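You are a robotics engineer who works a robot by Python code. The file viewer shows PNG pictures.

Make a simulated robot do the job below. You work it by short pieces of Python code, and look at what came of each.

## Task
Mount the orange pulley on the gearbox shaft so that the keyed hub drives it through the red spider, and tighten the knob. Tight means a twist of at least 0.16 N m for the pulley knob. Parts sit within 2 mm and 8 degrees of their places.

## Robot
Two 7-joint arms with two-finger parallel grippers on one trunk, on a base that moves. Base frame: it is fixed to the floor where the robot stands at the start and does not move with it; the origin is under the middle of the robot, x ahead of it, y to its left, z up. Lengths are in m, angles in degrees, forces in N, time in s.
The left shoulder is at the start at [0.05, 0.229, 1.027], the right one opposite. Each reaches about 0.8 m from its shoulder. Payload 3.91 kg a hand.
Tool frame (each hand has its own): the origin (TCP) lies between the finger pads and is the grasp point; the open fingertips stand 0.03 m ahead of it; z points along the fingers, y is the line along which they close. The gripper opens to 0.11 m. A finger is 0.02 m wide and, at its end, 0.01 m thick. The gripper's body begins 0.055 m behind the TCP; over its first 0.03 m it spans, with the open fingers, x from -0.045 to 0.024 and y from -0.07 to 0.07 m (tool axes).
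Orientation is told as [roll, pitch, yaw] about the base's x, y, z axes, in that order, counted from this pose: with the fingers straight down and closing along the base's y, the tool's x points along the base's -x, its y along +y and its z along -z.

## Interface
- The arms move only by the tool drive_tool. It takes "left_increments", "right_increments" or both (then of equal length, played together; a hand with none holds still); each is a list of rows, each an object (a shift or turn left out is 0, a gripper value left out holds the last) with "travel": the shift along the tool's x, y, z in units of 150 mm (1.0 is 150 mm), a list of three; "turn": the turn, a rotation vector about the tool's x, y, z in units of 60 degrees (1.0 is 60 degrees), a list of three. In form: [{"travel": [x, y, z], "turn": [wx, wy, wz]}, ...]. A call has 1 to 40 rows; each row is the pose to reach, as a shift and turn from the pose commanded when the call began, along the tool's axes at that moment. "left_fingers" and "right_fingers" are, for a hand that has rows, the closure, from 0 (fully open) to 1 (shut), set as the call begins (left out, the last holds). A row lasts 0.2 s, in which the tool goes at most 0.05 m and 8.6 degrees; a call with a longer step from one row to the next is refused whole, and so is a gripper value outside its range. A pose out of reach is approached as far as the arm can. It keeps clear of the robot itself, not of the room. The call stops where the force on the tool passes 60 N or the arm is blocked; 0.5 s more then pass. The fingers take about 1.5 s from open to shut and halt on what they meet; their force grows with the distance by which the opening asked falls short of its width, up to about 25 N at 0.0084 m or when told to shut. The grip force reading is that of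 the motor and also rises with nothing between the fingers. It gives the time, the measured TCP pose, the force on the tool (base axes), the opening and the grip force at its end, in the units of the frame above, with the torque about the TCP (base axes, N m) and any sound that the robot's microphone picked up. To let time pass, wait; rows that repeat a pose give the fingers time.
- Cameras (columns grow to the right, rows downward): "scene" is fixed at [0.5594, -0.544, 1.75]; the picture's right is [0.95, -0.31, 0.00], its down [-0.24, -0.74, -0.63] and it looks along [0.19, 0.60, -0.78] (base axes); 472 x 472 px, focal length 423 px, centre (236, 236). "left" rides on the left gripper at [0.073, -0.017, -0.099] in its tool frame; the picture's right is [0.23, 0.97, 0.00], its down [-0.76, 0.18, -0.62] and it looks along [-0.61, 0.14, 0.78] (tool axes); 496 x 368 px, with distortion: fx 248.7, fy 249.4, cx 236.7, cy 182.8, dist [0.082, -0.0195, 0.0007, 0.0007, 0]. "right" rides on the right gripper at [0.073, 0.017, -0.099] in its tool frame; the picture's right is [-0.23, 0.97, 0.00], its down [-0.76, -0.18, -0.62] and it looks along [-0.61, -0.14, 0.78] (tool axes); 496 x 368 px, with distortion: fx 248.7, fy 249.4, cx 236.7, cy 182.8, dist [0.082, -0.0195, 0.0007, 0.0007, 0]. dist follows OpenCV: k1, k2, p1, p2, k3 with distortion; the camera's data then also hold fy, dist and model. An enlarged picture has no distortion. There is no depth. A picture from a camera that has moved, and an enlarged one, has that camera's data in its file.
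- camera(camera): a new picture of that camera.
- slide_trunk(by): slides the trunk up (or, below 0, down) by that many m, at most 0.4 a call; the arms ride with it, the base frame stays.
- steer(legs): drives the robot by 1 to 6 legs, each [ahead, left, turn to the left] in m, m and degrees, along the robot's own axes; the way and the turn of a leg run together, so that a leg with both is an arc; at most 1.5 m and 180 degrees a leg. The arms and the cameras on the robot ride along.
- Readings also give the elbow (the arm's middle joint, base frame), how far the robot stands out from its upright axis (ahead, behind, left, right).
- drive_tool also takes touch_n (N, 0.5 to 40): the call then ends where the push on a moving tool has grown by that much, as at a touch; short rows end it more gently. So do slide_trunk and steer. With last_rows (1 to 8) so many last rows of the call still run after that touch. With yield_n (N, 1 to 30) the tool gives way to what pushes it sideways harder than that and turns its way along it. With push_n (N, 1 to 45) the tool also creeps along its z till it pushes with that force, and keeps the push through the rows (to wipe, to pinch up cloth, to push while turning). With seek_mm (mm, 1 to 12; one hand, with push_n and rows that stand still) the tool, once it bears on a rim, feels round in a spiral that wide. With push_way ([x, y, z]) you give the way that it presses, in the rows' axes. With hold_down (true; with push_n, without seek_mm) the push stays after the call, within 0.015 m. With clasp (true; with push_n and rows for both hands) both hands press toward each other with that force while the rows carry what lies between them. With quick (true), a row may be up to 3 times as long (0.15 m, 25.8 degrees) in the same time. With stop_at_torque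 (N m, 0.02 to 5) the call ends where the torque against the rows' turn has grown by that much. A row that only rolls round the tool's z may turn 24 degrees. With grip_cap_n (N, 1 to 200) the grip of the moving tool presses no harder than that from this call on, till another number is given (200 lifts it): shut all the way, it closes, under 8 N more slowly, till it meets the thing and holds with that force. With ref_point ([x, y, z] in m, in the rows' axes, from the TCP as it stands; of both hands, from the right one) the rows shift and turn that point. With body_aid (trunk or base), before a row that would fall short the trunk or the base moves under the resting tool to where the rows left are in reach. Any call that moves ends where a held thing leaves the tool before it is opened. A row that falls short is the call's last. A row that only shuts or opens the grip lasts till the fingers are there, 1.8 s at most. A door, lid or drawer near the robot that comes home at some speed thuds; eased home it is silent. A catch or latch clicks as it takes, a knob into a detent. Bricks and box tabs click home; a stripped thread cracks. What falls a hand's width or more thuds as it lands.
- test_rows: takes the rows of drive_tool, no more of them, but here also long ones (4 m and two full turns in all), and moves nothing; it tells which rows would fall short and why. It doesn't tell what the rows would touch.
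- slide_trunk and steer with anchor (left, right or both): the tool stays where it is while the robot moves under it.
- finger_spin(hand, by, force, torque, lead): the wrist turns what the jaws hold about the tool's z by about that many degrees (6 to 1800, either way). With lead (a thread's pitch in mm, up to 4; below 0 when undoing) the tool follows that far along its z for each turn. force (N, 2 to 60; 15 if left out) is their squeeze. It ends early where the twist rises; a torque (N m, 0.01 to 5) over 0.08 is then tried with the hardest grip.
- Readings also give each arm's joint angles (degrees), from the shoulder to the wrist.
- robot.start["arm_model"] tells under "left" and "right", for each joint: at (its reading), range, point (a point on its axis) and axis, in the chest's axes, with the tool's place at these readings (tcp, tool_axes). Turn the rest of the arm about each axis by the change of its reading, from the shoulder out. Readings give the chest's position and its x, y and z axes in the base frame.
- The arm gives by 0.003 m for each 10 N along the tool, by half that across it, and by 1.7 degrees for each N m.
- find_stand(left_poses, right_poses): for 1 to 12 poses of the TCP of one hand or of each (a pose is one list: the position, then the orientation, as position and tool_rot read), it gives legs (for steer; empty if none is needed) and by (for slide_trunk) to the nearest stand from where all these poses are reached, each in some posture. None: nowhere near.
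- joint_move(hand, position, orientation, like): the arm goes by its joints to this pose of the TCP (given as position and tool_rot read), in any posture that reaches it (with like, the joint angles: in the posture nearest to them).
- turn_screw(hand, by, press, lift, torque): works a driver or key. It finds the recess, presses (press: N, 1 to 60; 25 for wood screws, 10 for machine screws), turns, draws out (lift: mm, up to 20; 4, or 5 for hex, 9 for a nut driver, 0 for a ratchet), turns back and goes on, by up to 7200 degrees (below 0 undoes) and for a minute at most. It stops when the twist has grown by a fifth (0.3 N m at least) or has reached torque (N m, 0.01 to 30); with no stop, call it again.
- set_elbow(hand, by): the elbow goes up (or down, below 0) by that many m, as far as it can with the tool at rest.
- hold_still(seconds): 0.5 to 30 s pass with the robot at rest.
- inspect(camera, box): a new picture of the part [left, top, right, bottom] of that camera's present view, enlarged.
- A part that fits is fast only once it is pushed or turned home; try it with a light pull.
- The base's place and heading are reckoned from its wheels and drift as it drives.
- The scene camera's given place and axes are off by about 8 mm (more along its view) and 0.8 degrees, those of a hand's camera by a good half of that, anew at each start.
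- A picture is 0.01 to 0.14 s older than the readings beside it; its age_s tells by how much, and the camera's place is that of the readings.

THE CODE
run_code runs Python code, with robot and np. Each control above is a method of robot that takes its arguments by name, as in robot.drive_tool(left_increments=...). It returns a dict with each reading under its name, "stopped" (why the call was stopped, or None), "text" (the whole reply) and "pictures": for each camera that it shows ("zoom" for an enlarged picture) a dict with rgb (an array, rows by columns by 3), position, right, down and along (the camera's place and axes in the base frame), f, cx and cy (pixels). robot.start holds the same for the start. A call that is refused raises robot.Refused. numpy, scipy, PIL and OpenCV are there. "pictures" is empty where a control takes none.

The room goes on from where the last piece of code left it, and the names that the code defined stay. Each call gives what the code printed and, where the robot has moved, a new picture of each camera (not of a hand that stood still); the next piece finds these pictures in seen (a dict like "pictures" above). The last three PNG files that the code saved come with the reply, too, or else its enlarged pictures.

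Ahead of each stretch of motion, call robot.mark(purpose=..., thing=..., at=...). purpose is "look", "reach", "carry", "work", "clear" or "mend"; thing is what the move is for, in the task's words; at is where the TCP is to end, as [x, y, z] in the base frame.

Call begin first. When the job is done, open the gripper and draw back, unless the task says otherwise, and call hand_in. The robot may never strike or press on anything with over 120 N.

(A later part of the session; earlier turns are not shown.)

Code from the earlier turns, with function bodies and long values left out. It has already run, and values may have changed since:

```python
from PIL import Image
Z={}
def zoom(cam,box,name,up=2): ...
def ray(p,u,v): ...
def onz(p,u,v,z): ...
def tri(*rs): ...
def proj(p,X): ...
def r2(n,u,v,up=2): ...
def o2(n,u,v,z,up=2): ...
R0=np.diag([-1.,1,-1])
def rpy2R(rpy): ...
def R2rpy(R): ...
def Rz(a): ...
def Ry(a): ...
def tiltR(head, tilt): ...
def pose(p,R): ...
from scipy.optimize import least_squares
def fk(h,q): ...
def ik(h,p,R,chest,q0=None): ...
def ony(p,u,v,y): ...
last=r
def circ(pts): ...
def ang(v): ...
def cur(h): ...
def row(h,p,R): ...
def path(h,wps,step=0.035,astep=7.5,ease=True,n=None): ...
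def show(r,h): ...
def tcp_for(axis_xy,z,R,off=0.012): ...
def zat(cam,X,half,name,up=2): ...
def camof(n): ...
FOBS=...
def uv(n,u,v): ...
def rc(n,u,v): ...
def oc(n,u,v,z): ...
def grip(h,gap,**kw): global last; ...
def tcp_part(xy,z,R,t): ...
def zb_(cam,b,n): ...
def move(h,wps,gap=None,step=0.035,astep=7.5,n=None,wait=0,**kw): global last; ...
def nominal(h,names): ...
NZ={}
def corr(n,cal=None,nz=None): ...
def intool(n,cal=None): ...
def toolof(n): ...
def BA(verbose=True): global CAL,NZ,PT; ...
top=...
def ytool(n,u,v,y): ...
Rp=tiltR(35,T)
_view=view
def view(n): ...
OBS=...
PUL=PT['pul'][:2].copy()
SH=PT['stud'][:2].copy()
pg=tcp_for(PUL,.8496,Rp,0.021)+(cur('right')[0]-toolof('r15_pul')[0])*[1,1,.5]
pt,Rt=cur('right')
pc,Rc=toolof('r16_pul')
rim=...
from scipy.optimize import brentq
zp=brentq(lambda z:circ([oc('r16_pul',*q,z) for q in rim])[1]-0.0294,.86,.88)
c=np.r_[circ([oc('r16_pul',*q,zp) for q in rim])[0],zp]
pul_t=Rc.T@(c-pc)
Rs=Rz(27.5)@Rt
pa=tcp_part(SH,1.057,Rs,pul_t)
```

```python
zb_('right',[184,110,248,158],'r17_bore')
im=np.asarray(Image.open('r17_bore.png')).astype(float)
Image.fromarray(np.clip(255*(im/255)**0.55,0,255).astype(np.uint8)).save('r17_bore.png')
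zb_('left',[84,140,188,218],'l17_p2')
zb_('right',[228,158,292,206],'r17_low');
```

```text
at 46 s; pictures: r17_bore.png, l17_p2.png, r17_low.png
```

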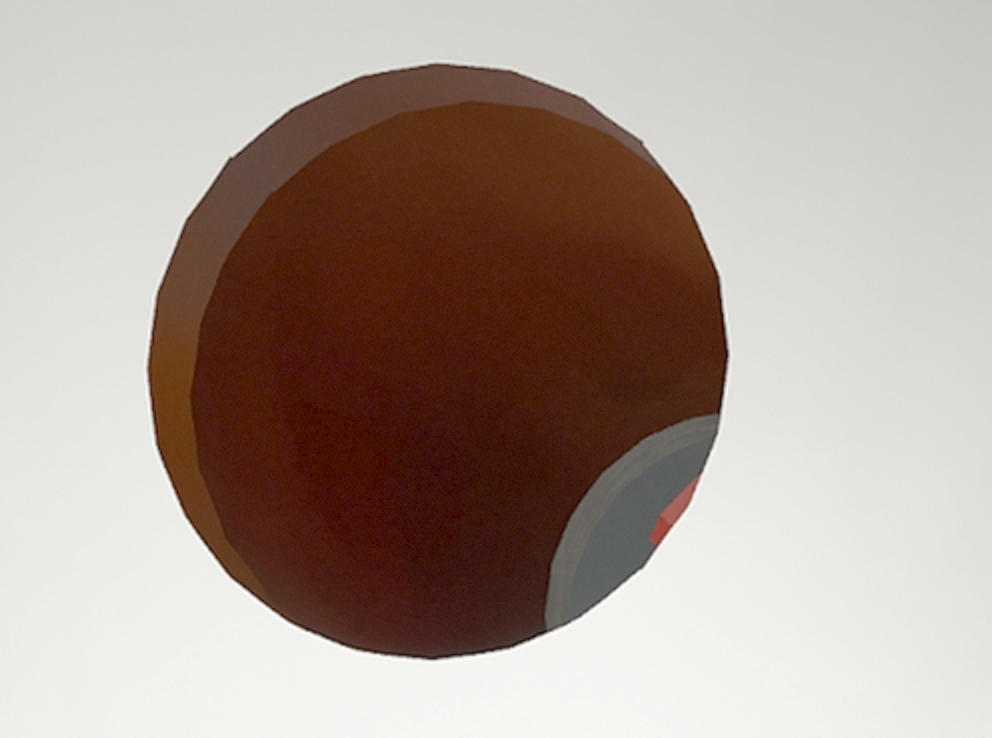

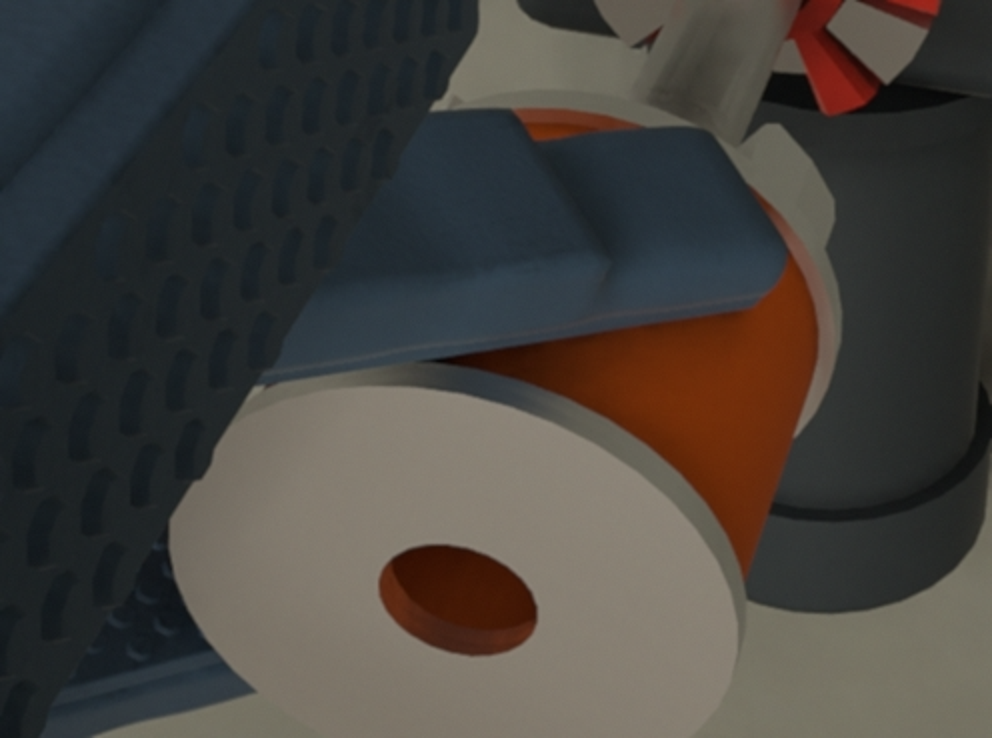

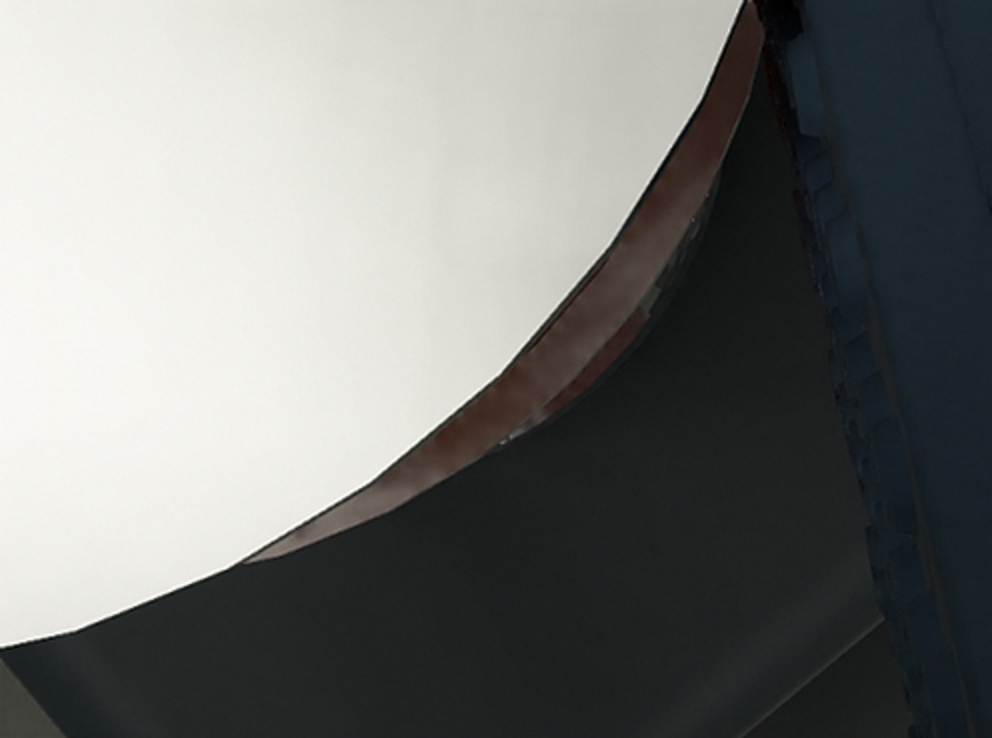

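```python
OBS+=[('knob','r17_knob',452,308),('p17','r17_bore',438.5,361.5),('p17','l17_p2',458,598)]
OBS=[o for o in OBS if o[:2]!=('stud','l1_shaft')]+[('stud','l15_spi',358,625)]
BA(False);print(PT['p17'],PT['stud'],NZ['r17'])
def circR(pts,R):
    pts=np.array(pts)[:,:2];s=least_squares(lambda c:(np.linalg.norm(pts-c,axis=1)-R)*1000,SH);return s.x,np.std(s.fun)
zp=PT['p17'][2]
print('top bore',circ([oc('r17_bore',*q,zp) for q in [(149,370),(187,220),(290,110),(435,64),(583,98),(690,205),(728,354),(643,568),(510,648),(432,659),(290,622),(183,515)]]))
print('top rim R',circ([oc('r17_pul',*q,zp) for q in [(174,350),(203,212),(340,62),(510,17),(672,68),(775,185),(809,320),(750,537),(640,632),(480,671),(336,636),(203,493)]]))
print('top rim L',circ([oc('l17_p2',*q,zp) for q in [(169,520),(240,415),(380,385),(540,422),(660,497),(725,585),(738,660),(697,735),(258,692),(190,610)]]))
for h in [.051,.052,.053]:
    print(h,'low bore',circR([oc('r17_bore',*q,zp-h) for q in [(548,630),(545,605),(550,560),(568,517),(597,478),(635,445),(680,423),(718,414)]],.00825),
      'low flange',circR([oc('r17_low',*q,zp-h) for q in [(277,559),(388,513),(487,454),(570,380),(645,295),(706,198),(750,93)]],.0294),
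      'L',circR([oc('l17_p2',*q,zp-h-.003) for q in [(470,100),(540,89),(600,93),(680,113),(826,248),(841,310)]],.0294))
for h in [.067,.068,.069]:
    print(h,[(round(ang(oc('l17_p2',*q,zp-h)-PT['p17']),1),round(np.linalg.norm((oc('l17_p2',*q,zp-h)-PT['p17'])[:2]),4)) for q in [(779,124),(834,201)]])
print(toolof('r17_pul')[0],R2rpy(toolof('r17_pul')[1]),cur('right')[0])
```

```text
[0.8205 0.1369 1.055 ] [0.8191 0.1372 0.9797] [-0.      0.0003  0.     -0.0001 -0.0001 -0.0001]
top bore (array([0.8204, 0.137 ]), np.float64(0.008310218421723846), np.float64(2.0888367948199416e-05))
top rim R (array([0.8204, 0.1369]), np.float64(0.029559812962917542), np.float64(0.00013726727240916063))
top rim L (array([0.8212, 0.1368]), np.float64(0.02955969745699601), np.float64(0.00034706539623779103))
0.051 low bore (array([0.8202, 0.1371]), np.float64(0.06612995986860476)) low flange (array([0.8202, 0.1371]), np.float64(0.030617620271291397)) L (array([0.8185, 0.1376]), np.float64(0.19136735889253176))
0.052 low bore (array([0.8201, 0.1374]), np.float64(0.061639487721106306)) low flange (array([0.8201, 0.1371]), np.float64(0.034992551852340306)) L (array([0.8192, 0.1375]), np.float64(0.1794516496177797))
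0.053 low bore (array([0.82  , 0.1376]), np.float64(0.0573484627673785)) low flange (array([0.8201, 0.1371]), np.float64(0.04078550787561225)) L (array([0.8199, 0.1373]), np.float64(0.1705390240827972))
0.067 [(141.8, np.float64(0.0292)), (116.8, np.float64(0.0288))]
0.068 [(141.2, np.float64(0.0286)), (115.6, np.float64(0.0283))]
0.069 [(140.6, np.float64(0.028)), (114.4, np.float64(0.0279))]
[0.8139 0.1245 1.0356] [  -0.2986   39.8457 -117.8406] [0.8132 0.1252 1.0359]
at 46 s; pictures: none, as the robot has not moved
```

```python
pt,Rt=cur('right')
d=np.array([-0.0011,0.0,0]);Rn=Rz(-1.0)@Ry(-0.25)@Rt
d[:2]-=(Rn@pul_t-Rt@pul_t)[:2]
move('right',[(pt+d+[0,0,-.014],Rn),(pt+d+[0,0,-.066],Rn)],step=0.008,touch_n=8)
zb_('right',[110,60,320,216],'r18_pul');
zat('left',np.r_[SH,.935],50,'l18_pul');
zat('left',np.r_[SH+[-.015,.022],.92],22,'l18_jaw');
```

```text
t 49.4 stopped None pos [0.8116, 0.1257, 0.9718] rot [0.2, 39.8, -118.5] F [-1.4, -2.5, -2.3] T [-0.04, 0.01, -0.01] gap 0.0522 grip 23.0 q [122.6, 15.8, -114.2, 94.7, -66.4, 36.0, 11.2] chest [0.3189, 0.0479, 1.0276]
  > right joints allow a turn about the tool's z of: [220.0, -190.0]
at 49 s; pictures: scene, right, r18_pul.png, l18_pul.png, l18_jaw.png
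```

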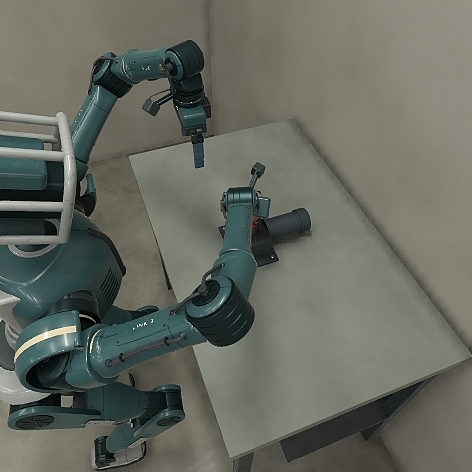

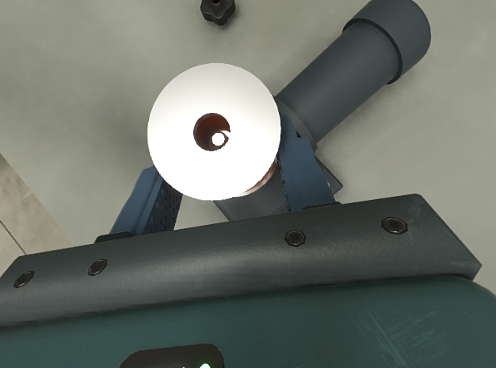

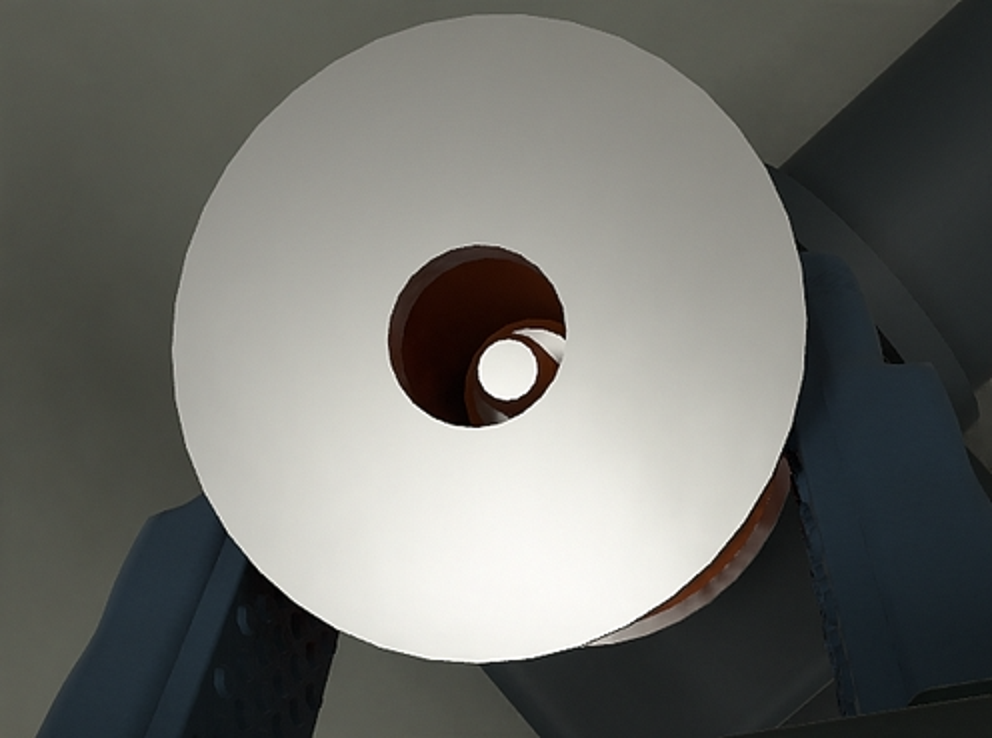

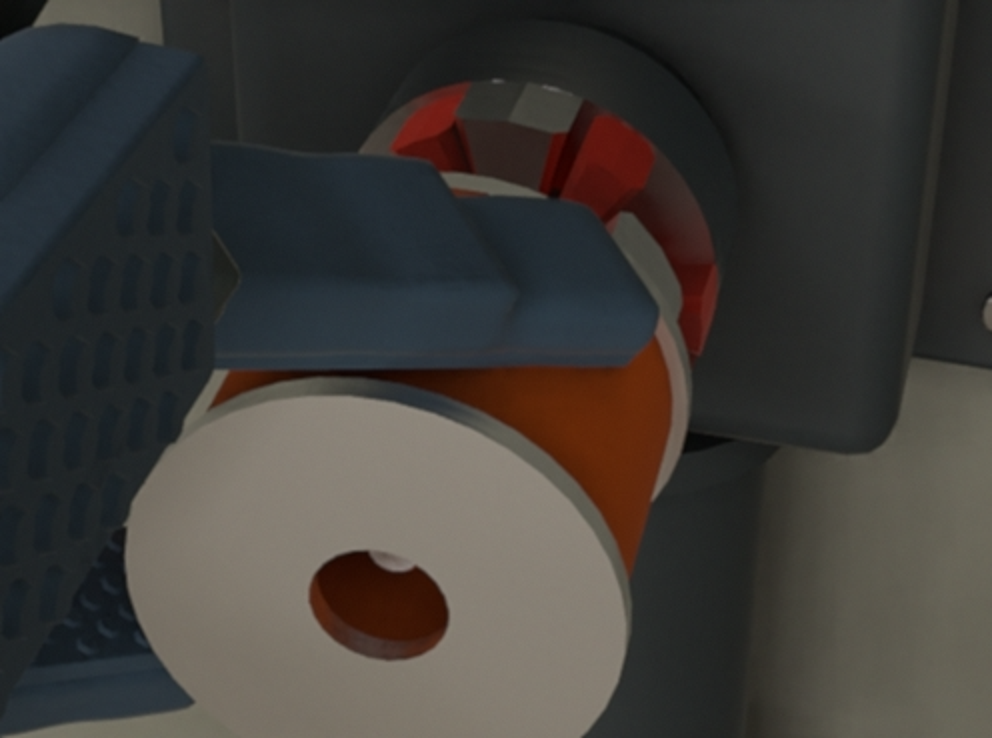

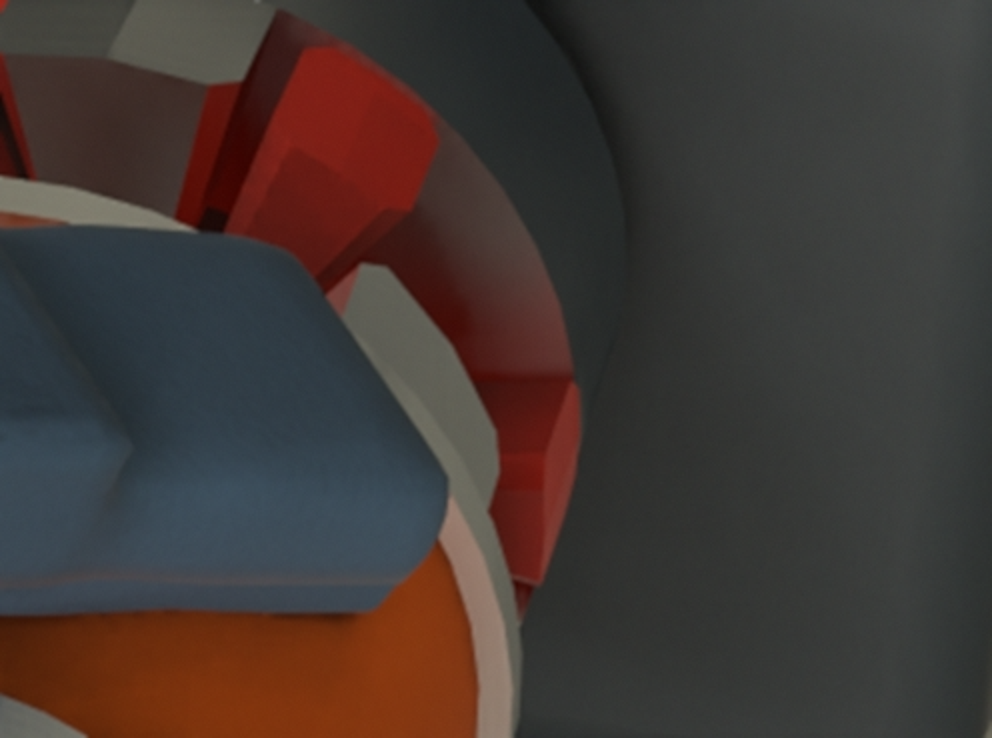

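```python
SH=PT['stud'][:2].copy()
def oncyl(n,u,v,R,c):
    o,d=rc(n,u,v);a=d[:2]@d[:2];b=2*d[:2]@(o[:2]-c);cc=(o[:2]-c)@(o[:2]-c)-R*R
    t=(-b-np.sqrt(max(b*b-4*a*cc,0)))/(2*a);X=o+t*d;return round(ang(X[:2]-c),1),round(X[2],4)
ch_,rr,e=circ([oc('l15_spi',*q,.9012) for q in [(302,243),(330,170),(400,116),(480,100),(568,123),(660,190),(716,305),(530,476)]]);print(ch_,rr,e)
print('jaw',[oncyl('l18_jaw',*q,.0272,ch_) for q in [(360,263),(386,266),(454,345),(496,433),(499,470)]])
print('spider',[oncyl('l18_jaw',*q,.0268,ch_) for q in [(385,208),(411,209),(439,140),(543,453),(571,382),(546,490),(540,582)]])
print('hubjaw',[oncyl('l18_jaw',*q,.0272,ch_) for q in [(3,54),(106,58),(210,86)]])
for z in [.921,.922,.923]: print(z,[(round(ang(oc('l18_jaw',*q,z)[:2]-ch_),1),round(np.linalg.norm(oc('l18_jaw',*q,z)[:2]-ch_),4)) for q in [(386,266),(454,345),(496,433)]], ang(oc('l18_jaw',496,433,z)-oc('l18_jaw',386,266,z))+90)
z=.9147;print([(round(ang(oc('l18_jaw',*q,z)[:2]-ch_),1),round(np.linalg.norm(oc('l18_jaw',*q,z)[:2]-ch_),4)) for q in [(385,208),(546,490)]], ang(oc('l18_jaw',546,490,z)-oc('l18_jaw',385,208,z))+90)
print(tri(rc('r18_pul',477,336),rc('l18_pul',379,603)))
```

```text
[0.8189 0.1369] 0.02748786239885416 0.00019191633838415298
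jaw [(144.6, np.float64(0.9228)), (141.3, np.float64(0.9207)), (127.6, np.float64(0.9202)), (114.5, np.float64(0.9206)), (111.0, np.float64(0.9224))]
spider [(144.1, np.float64(0.9142)), (140.7, np.float64(0.9118)), (140.9, np.float64(0.9019)), (98.3, np.float64(0.9089)), (97.1, np.float64(0.8978)), (90.4, np.float64(0.9071)), (80.0, np.float64(0.9104))]
hubjaw [(-162.3, np.float64(0.913)), (-175.6, np.float64(0.913)), (170.8, np.float64(0.9132))]
0.921 [(141.4, np.float64(0.0274)), (128.1, np.float64(0.0275)), (114.9, np.float64(0.0273))] 128.01401494047573
0.922 [(141.9, np.float64(0.0279)), (128.9, np.float64(0.028)), (115.9, np.float64(0.0277))] 128.014014940476
0.923 [(142.3, np.float64(0.0284)), (129.6, np.float64(0.0284)), (116.8, np.float64(0.028))] 128.0140149404757
[(144.3, np.float64(0.027)), (99.4, np.float64(0.028))] 124.24703407859036
(array([0.8193, 0.1383, 0.9906]), [6.249141843565029e-05, 6.249141843552581e-05])
at 49 s; pictures: none, as the robot has not moved
```

```python
pt,Rt=cur('right')
Rn=Rz(-3.9)@Rt
d=np.array([-0.0002,-0.0004,0]);d[:2]-=(Rn@pul_t-Rt@pul_t)[:2]
move('right',[(pt+d+[0,0,-.004],Rn),(pt+d+[0,0,-.025],Rn)],step=0.0025,astep=1.5,touch_n=10)
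zb_('right',[110,60,320,216],'r19_pul');
zat('left',np.r_[SH,.935],50,'l19_pul');
zat('left',np.r_[SH+[-.015,.022],.91],22,'l19_jaw');
```

```text
t 52.2 stopped None pos [0.8101, 0.1245, 0.9513] rot [0.1, 40.6, -122.6] F [-0.8, -2.2, 4.9] T [0.1, -0.03, -0.01] gap 0.0522 grip 23.1 q [124.7, 13.8, -119.4, 97.6, -72.1, 30.1, 22.0] chest [0.3178, 0.0471, 1.0269]
  > right joints allow a turn about the tool's z of: [220.0, -190.0]
at 52 s; pictures: scene, right, r19_pul.png, l19_pul.png, l19_jaw.png
```

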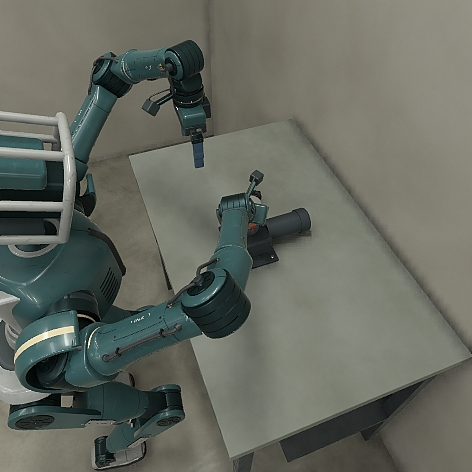

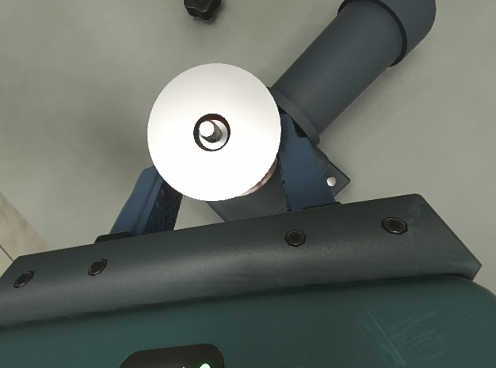

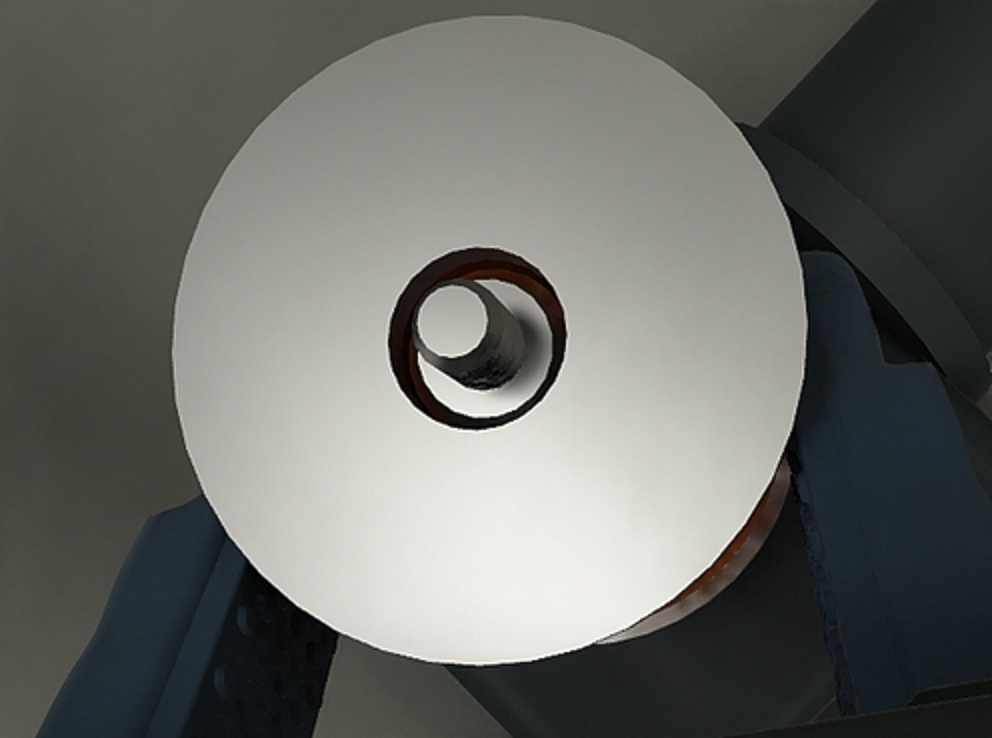

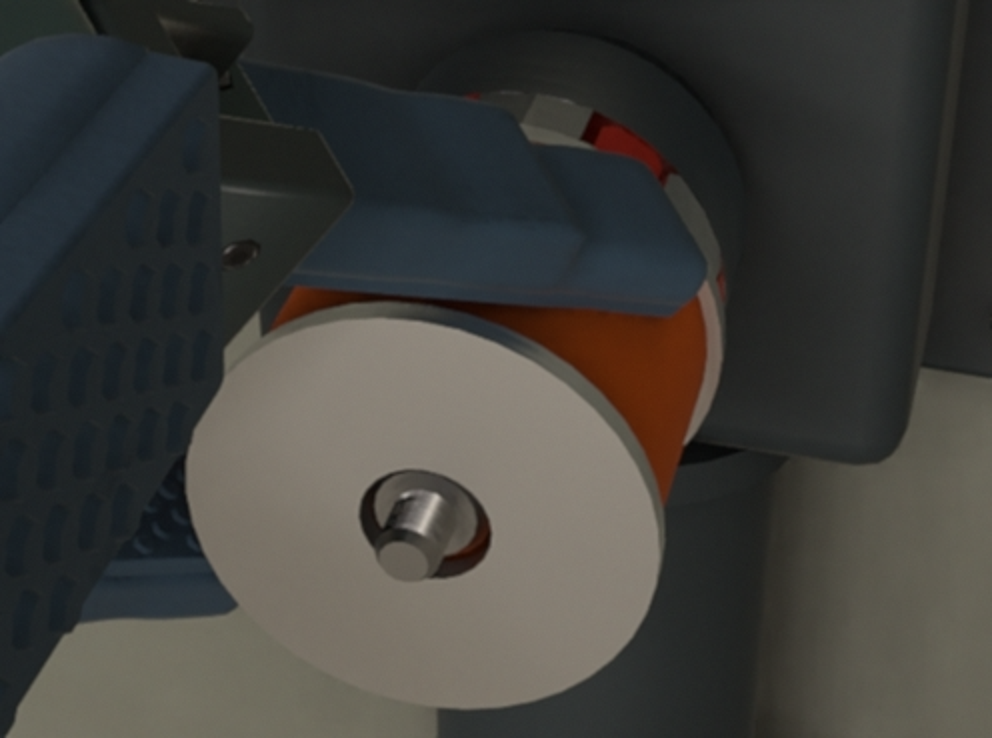

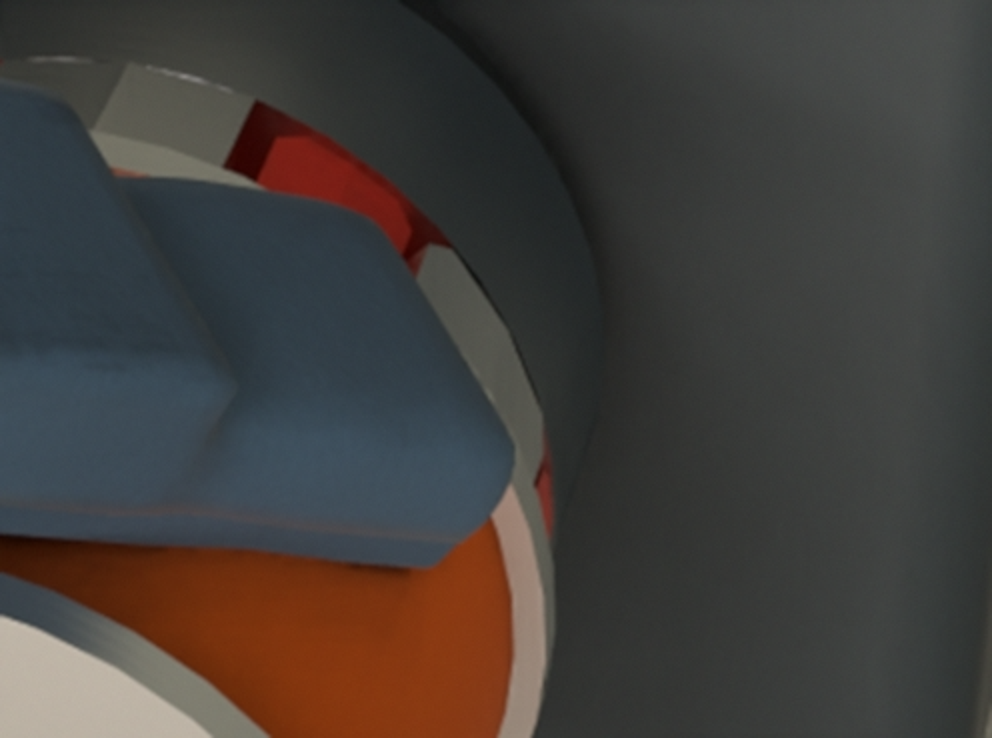

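```python
print('pulley top',tri(rc('r19_pul',477.5,338.5),rc('l19_pul',425.5,522)))
KN=PT['knob'].copy();print(KN)
out=[(560,108),(520,116),(480,135),(450,146),(400,149),(360,155),(325,176),(305,210),(298,250),(299,295),(293,330),(277,375),(272,415),(285,455),(320,476),(370,485),(405,497),(440,526),(480,548),(520,545),(552,522),(575,480),(605,440),(645,412),(685,378),(705,335),(695,295),(668,258),(645,222),(630,180),(612,138),(590,116)]
P=np.array([oc('r5_knob',*q,KN[2]-.0005)[:2] for q in out])
def fl(x):
    v=P-x[:2];a=np.arctan2(v[:,1],v[:,0]);return (np.linalg.norm(v,axis=1)-x[2]-x[3]*np.cos(5*a)-x[4]*np.sin(5*a))*1000
s=least_squares(fl,np.r_[KN[:2],.017,0,0]);x=s.x;ph=np.degrees(np.arctan2(x[4],x[3]))/5;print(x,np.hypot(x[3],x[4]),ph,np.std(s.fun))
a=np.radians(np.arange(360));rr=x[2]+np.hypot(x[3],x[4])*np.cos(5*a)
print('support',(rr*np.cos(a)).max(),(rr*np.cos(a)).min())
for z in [.806,.808,.81]: print(z,np.linalg.norm(oc('r5_knob',525,622,z)[:2]-x[:2]))
pt,Rt=cur('right')
obs=(np.array([0.73,-0.06,0.99]),tiltR(62,72))
print(robot.test_rows(right_increments=[row('right',pt+[-.03,-.048,.01],Rt),row('right',*obs)])['text'])
ch=np.array(last['chest position'])
print(ik('right',*obs,ch,q0=np.array(last['right_joint angles'])))
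for yaw in [0,70,140]: print(ik('left',np.r_[KN[:2],.836],Rz(yaw)@R0,ch))
for yaw in [0,140,220]: print(ik('left',np.r_[SH,1.015],Rz(yaw)@R0,ch))
```

```text
pulley top (array([0.8195, 0.1386, 0.9713]), [5.531562164760345e-06, 5.531562164674038e-06])
[0.9014 0.3015 0.8219]
[ 0.9015  0.302   0.0179 -0.0012  0.0015] 0.0019180593032388686 25.900870160195012 0.1774652129035078
support 0.019810707435078914 -0.017221864608021345
0.806 0.018405818445569464
0.808 0.019465209214105005
0.81 0.020527073055164897
every row is in reach
(array([ 110.,   72., -107.,  133.,  -78.,   15.,   -7.]), 0.0, array([ 0.48, -0.47,  1.06]))
(array([  94.,   35.,  -98.,   66.,  -84.,   86., -149.]), 0.0, array([0.63, 0.44, 1.04]))
(array([  95.,   35., -100.,   66.,  -83.,   85.,  -80.]), 0.0, array([0.63, 0.44, 1.05]))
(array([  95.,   35., -100.,   66.,  -83.,   85.,  -10.]), 0.0, array([0.63, 0.44, 1.05]))
(array([ 120.,   21., -103.,   76.,  -63.,   95., -126.]), 0.0, array([0.63, 0.37, 1.17]))
(array([ 121.,   20., -105.,   76.,  -61.,   94.,   13.]), 0.0, array([0.62, 0.37, 1.18]))
(array([ 122.,   20., -106.,   76.,  -60.,   93.,   93.]), 0.0, array([0.62, 0.36, 1.18]))
at 52 s; pictures: scene
```

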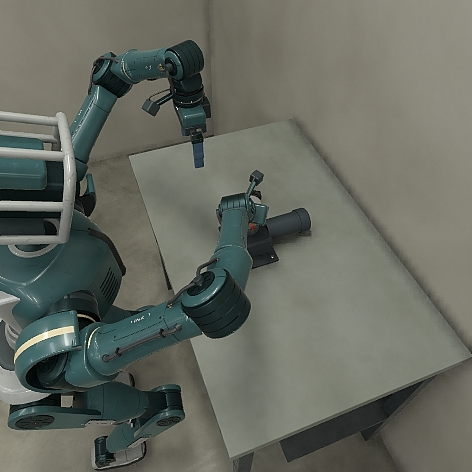

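```python
KN[:2]=x[:2]
pt,Rt=cur('right')
back=pt+np.array([-.035,-.056,.008])
robot.mark(purpose="clear",thing="orange pulley",at=[float(v) for v in obs[0]])
move('right',[(back,tiltR(58,43)),obs],gap=0.08,wait=2,step=0.028)
zat('right',np.r_[SH,.93],60,'r20_stack')
Rk=Rz(115.9)@R0
ld=np.array([np.cos(np.radians(25.9)),np.sin(np.radians(25.9)),0])
pk=np.r_[KN[:2],.8365]+0.0013*ld
robot.mark(purpose="reach",thing="pulley knob",at=[float(v) for v in pk])
move('left',[(np.array([.83,.295,1.05]),Rz(62)@R0),(pk+[0,0,.05],Rk)],gap=0.06,step=0.04,astep=7.8)
zat('left',KN,50,'l21_knob');
zoom('scene',[226,192,274,240],'s21_stack');
```

```text
t 56.1 stopped None pos [0.7315, -0.0594, 0.9893] rot [-1.1, 71.2, -119.2] F [0.5, 0.7, 0.3] T [-0.02, -0.03, 0.04] gap 0.0802 grip 0.0 q [118.7, 70.7, -116.3, 132.9, -74.4, 13.4, -8.2] chest [0.3188, 0.0481, 1.0274]
  > right joints allow a turn about the tool's z of: [280.0, -170.0]
t 59.8 stopped None pos [0.9015, 0.3002, 0.8853] rot [-0.1, -0.2, 116.0] F [-0.2, 1.0, -0.3] T [0.0, 0.02, -0.02] gap 0.0602 grip 0.0 q [109.5, 31.2, -117.5, 64.9, -67.8, 82.4, -36.1] chest [0.3188, 0.0482, 1.027]
  > left joints allow a turn about the tool's z of: [130.0, -210.0]
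at 60 s; pictures: scene, right, left, r20_stack.png, l21_knob.png, s21_stack.png
```

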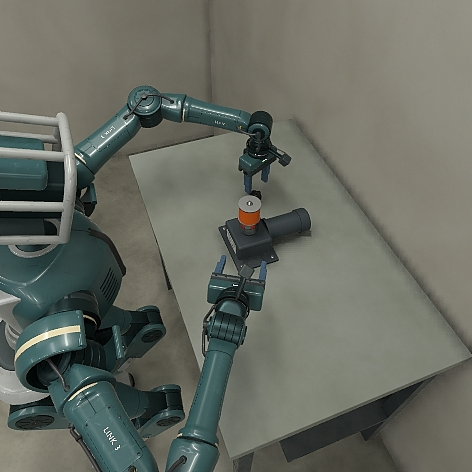

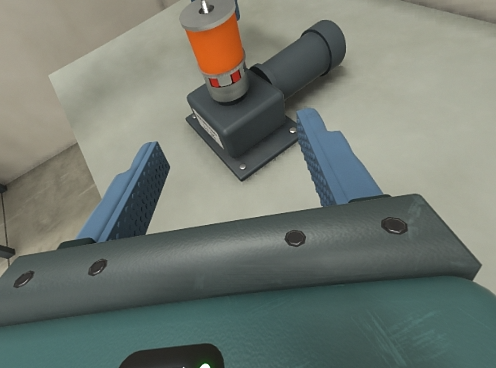

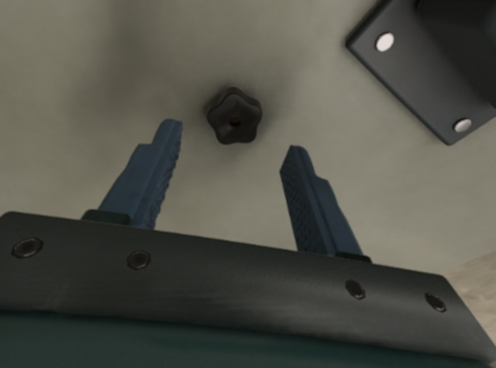

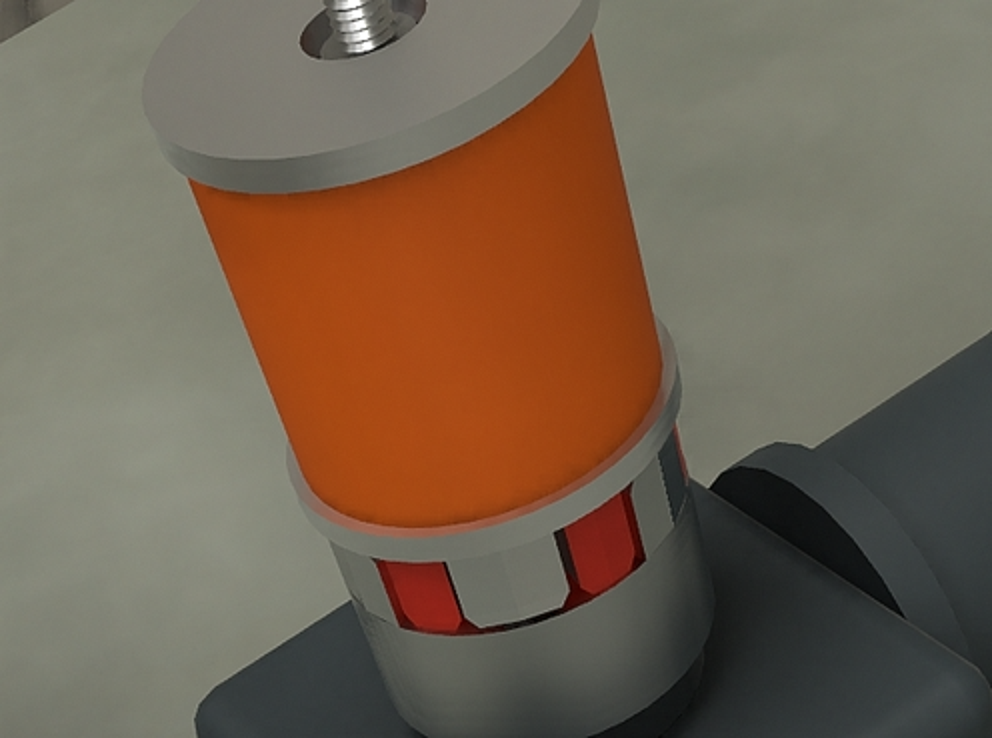

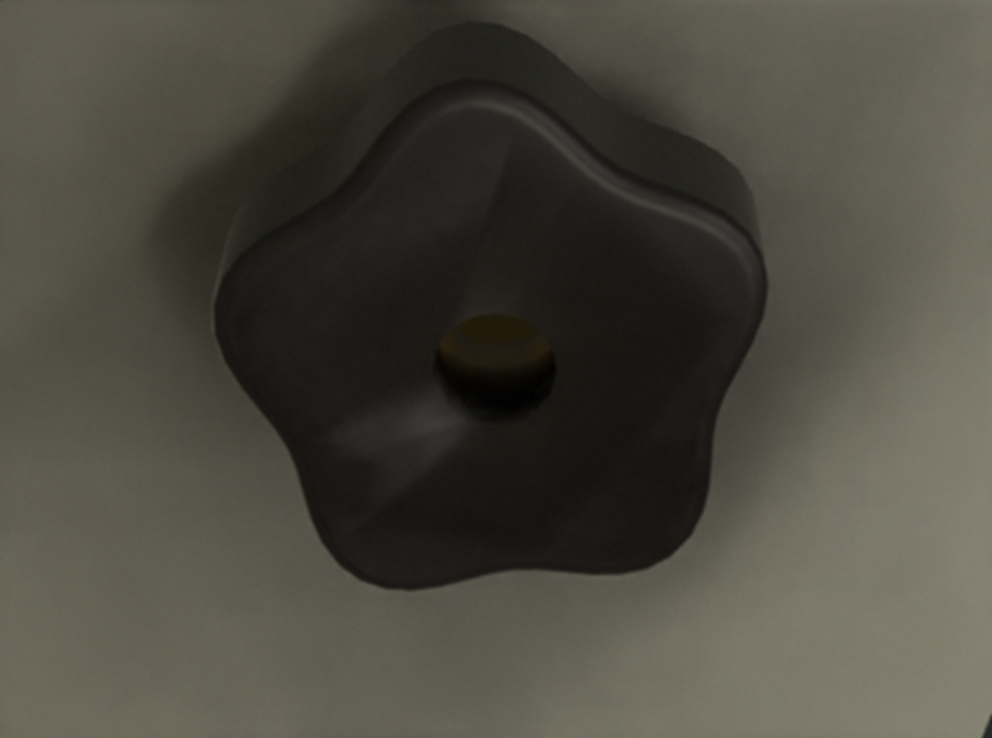

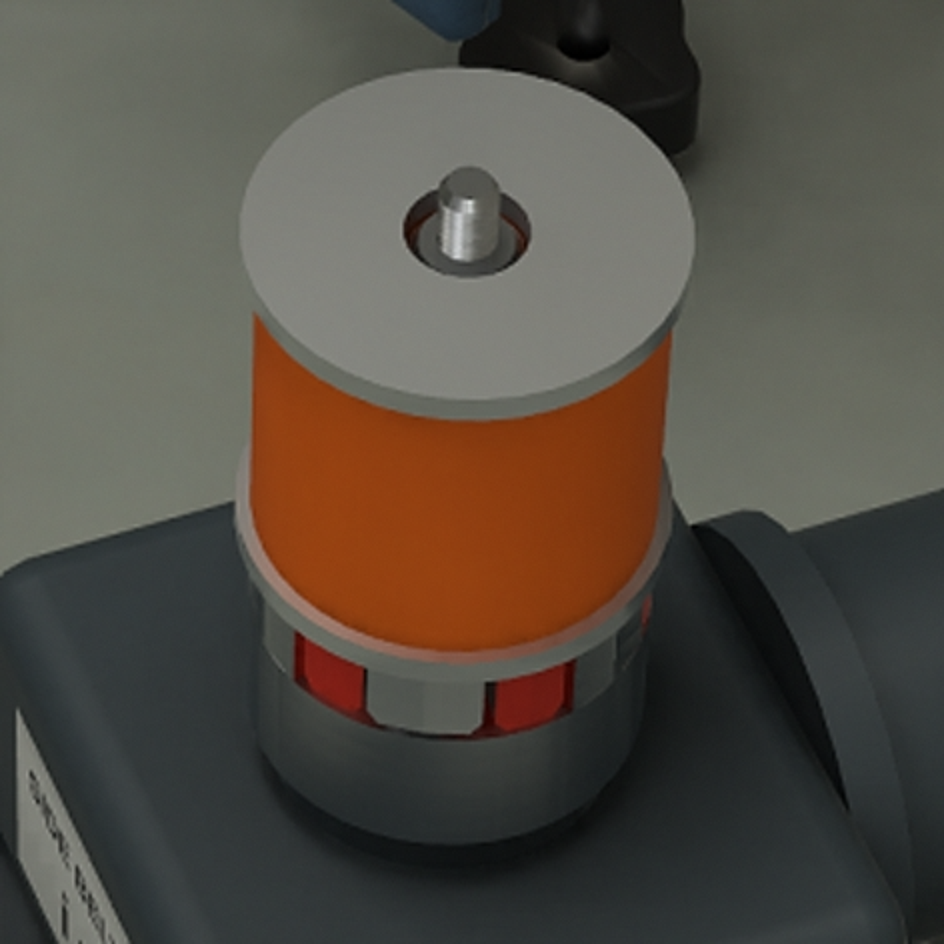

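```python
zb_('left',[150,108,318,184+48],'l21_f')
zb_('left',[430,100,494,148],'l21_b2')
zb_('left',[353,18,417,66],'l21_b3');
```

```text
at 60 s; pictures: l21_f.png, l21_b2.png, l21_b3.png
```

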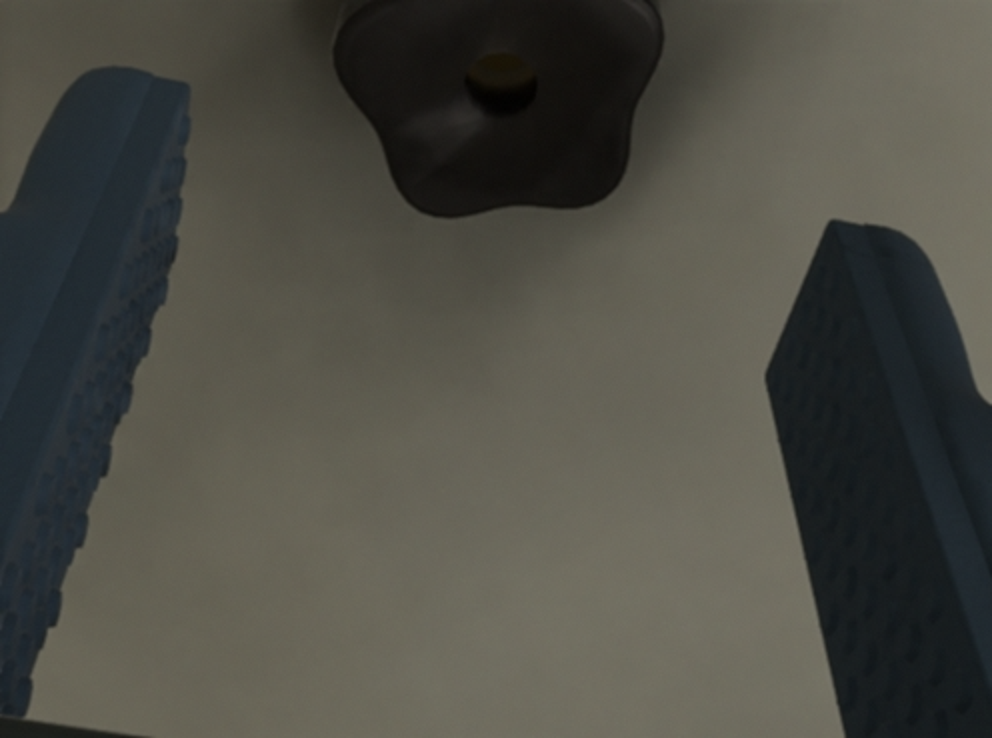

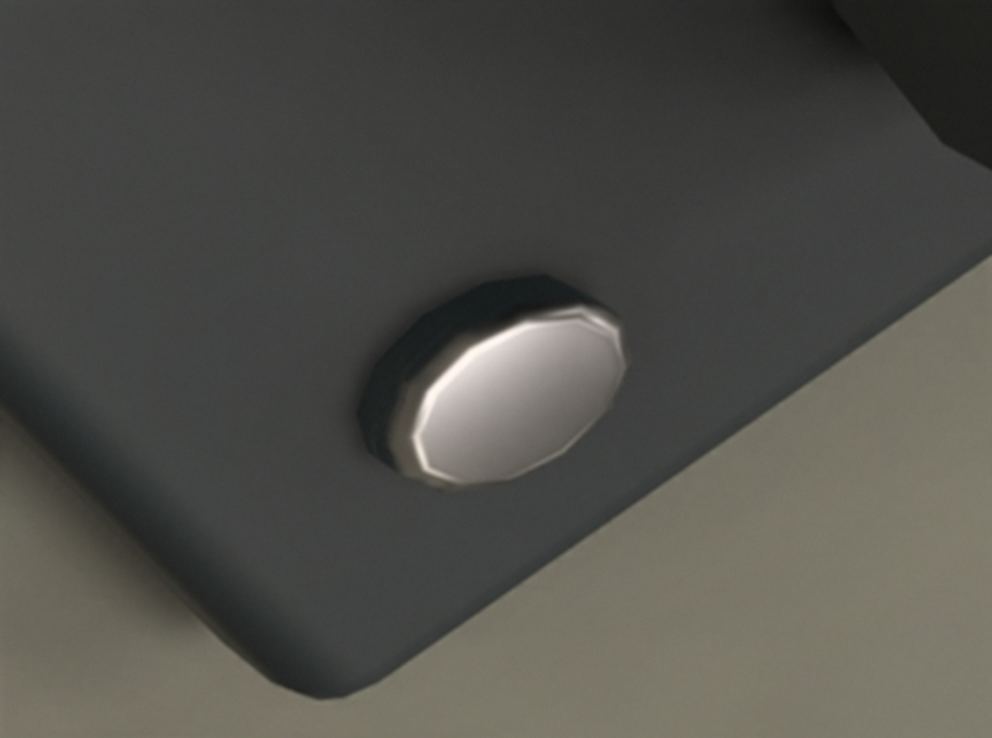

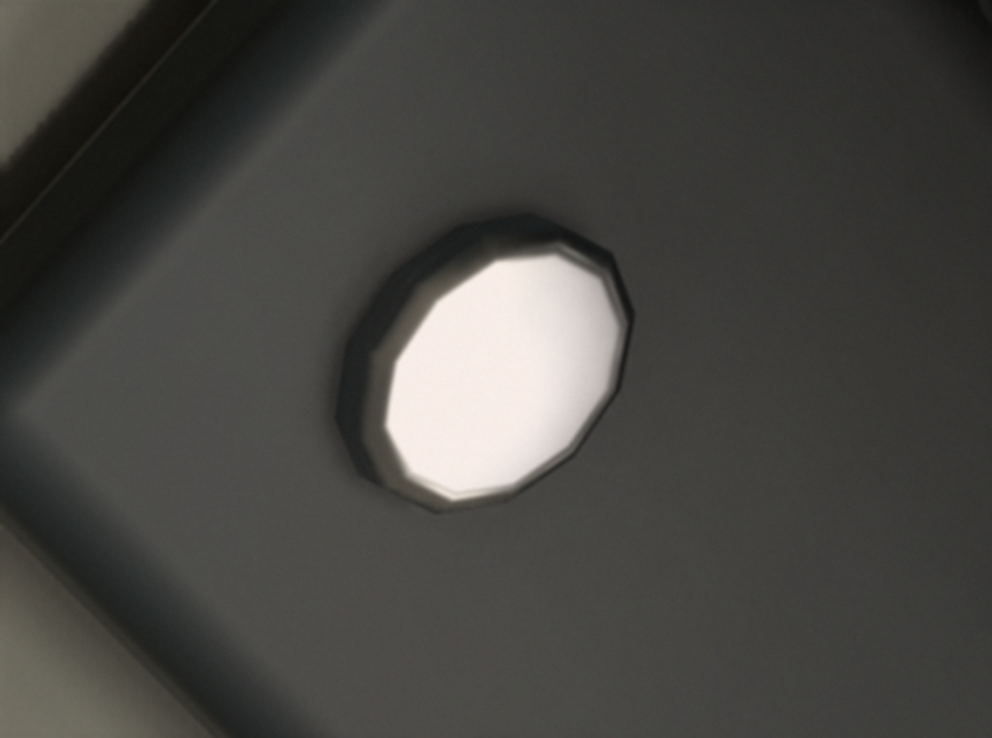

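```python
OBS+=[('knob','l21_knob',495.5,368.5),('b2','l21_b2',519,401),('b3','l21_b3',505,374),('b3','l1_plate',790,655),('b3','r11_spi',582,101),('b2','r11_spi',281,354),
      ('ptop','r19_pul',477.5,338.5),('ptop','l19_pul',425.5,522),('stud','r19_pul',452,321),('stud','s21_stack',470,182)]
FOBS+=[('l21_f',191,84,1,-1,.0602),('l21_f',830,218,1,1,.0602),('l21_f',764,377,-1,1,.0602)]
BA()
KN=PT['knob'].copy();SH=PT['stud'][:2].copy()
out=[(478,79),(430,92),(385,135),(345,190),(300,222),(245,255),(216,305),(228,365),(270,420),(298,475),(315,530),(350,574),(410,589),(470,580),(530,569),(600,574),(665,562),(703,515),(712,450),(728,385),(758,325),(766,270),(735,220),(680,195),(620,170),(570,130),(530,93)]
P=np.array([oc('l21_knob',*q,KN[2]-.0005)[:2] for q in out])
s=least_squares(fl,np.r_[KN[:2],.017,0,0]);x=s.x;ph=np.degrees(np.arctan2(x[4],x[3]))/5;print(x,np.hypot(x[3],x[4]),ph,np.std(s.fun))
pc,Rc=toolof('l21_knob');print(pc,R2rpy(Rc),cur('left')[0])
assert abs(ph-25.9)<2 and np.linalg.norm(x[:2]-KN[:2])<.001
pk=np.r_[(x[:2]+KN[:2])/2,KN[2]+.0145]+0.0013*ld+(cur('left')[0]-pc)
move('left',[(pk,Rz(90+ph)@R0)],gap=0.05,step=0.02)
grip('left',0)
zb_('left',[150,90,318,214],'l22_knob');
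```

```text
{'scene': array([-0.0074,  0.0071, -0.012 ,  0.0042,  0.0086, -0.0075]), 'left': array([ 0.0018, -0.0001,  0.0011,  0.0007, -0.0029, -0.0003]), 'right': array([ 0.006 ,  0.0033, -0.0028, -0.0058, -0.0046, -0.0051])} finger [ 0.      0.0004 -0.0027 -0.0001] [0.0001 0.0002 0.0008 0.0003]
b1 [0.778  0.0644 0.8157] [0.0004 0.0005 0.001 ]
b2 [0.771  0.2063 0.815 ] [0.0004 0.0005 0.001 ]
b3 [0.861  0.2107 0.8151] [0.0004 0.0005 0.001 ]
hub [ 0.8552 -0.0747  0.8246] [0.0004 0.0005 0.0011]
hub5 [0.8191 0.1363 1.0189] [0.0004 0.0004 0.001 ]
j1 [ 0.8288 -0.0819  0.8251] [0.0005 0.0005 0.0012]
j2 [ 0.8462 -0.049   0.8247] [0.0004 0.0004 0.0011]
jt1 [0.7921 0.141  0.9137] [0.0003 0.0004 0.001 ]
jt2 [0.7928 0.1285 0.9143] [0.0003 0.0004 0.001 ]
keybot [0.8091 0.1375 0.8802] [0.0004 0.0004 0.0011]
keytop [0.8089 0.1373 0.8996] [0.0004 0.0004 0.001 ]
knob [0.9011 0.3009 0.8233] [0.0004 0.0006 0.0011]
kw1 [ 0.8437 -0.0784  0.8245] [0.0004 0.0005 0.0011]
kw2 [ 0.847  -0.0837  0.8246] [0.0004 0.0005 0.0011]
p17 [0.8205 0.1368 1.0555] [0.0004 0.0004 0.001 ]
ptop [0.8196 0.1381 0.9714] [0.0004 0.0004 0.001 ]
pul [ 1.0365 -0.211   0.8744] [0.0011 0.0011 0.003 ]
sa1 [0.7973 0.1522 0.9156] [0.0003 0.0004 0.001 ]
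spi [ 0.7323 -0.196   0.8169] [0.0005 0.0005 0.0012]
stud [0.8191 0.1372 0.9805] [0.0003 0.0004 0.0009]
big res [(('stud', 'r19_pul'), array([0.3, 1.6]))]
[ 0.9011  0.3009  0.0181 -0.0012  0.0014] 0.0018803565445629899 26.244199325334773 0.11753054597621942
[0.9016 0.3001 0.8869] [ -0.1154  -0.1834 115.9744] [0.9015 0.3002 0.8853]
t 61.0 stopped None pos [0.9018, 0.3048, 0.8355] rot [0.2, 0.1, 116.0] F [0.8, -0.8, -0.9] T [0.02, -0.02, 0.01] gap 0.0501 grip 0.1 q [104.5, 31.7, -118.0, 65.2, -69.6, 77.4, -36.1] chest [0.3189, 0.0482, 1.027]
  > left joints allow a turn about the tool's z of: [130.0, -210.0]
t 61.7 stopped None pos [0.902, 0.3052, 0.8356] rot [0.2, 0.1, 116.0] F [0.8, 0.2, -0.4] T [0.01, 0.0, 0.04] gap 0.0369 grip 24.9 q [104.5, 31.7, -118.0, 65.1, -69.7, 77.4, -36.2] chest [0.3189, 0.0482, 1.027]
  > left_mean force: [0.13, -0.12, 0.08]
  > right_mean force: [-0.34, 0.44, 0.11]
  > left joints allow a turn about the tool's z of: [130.0, -210.0]
at 62 s; pictures: scene, left, l22_knob.png
```

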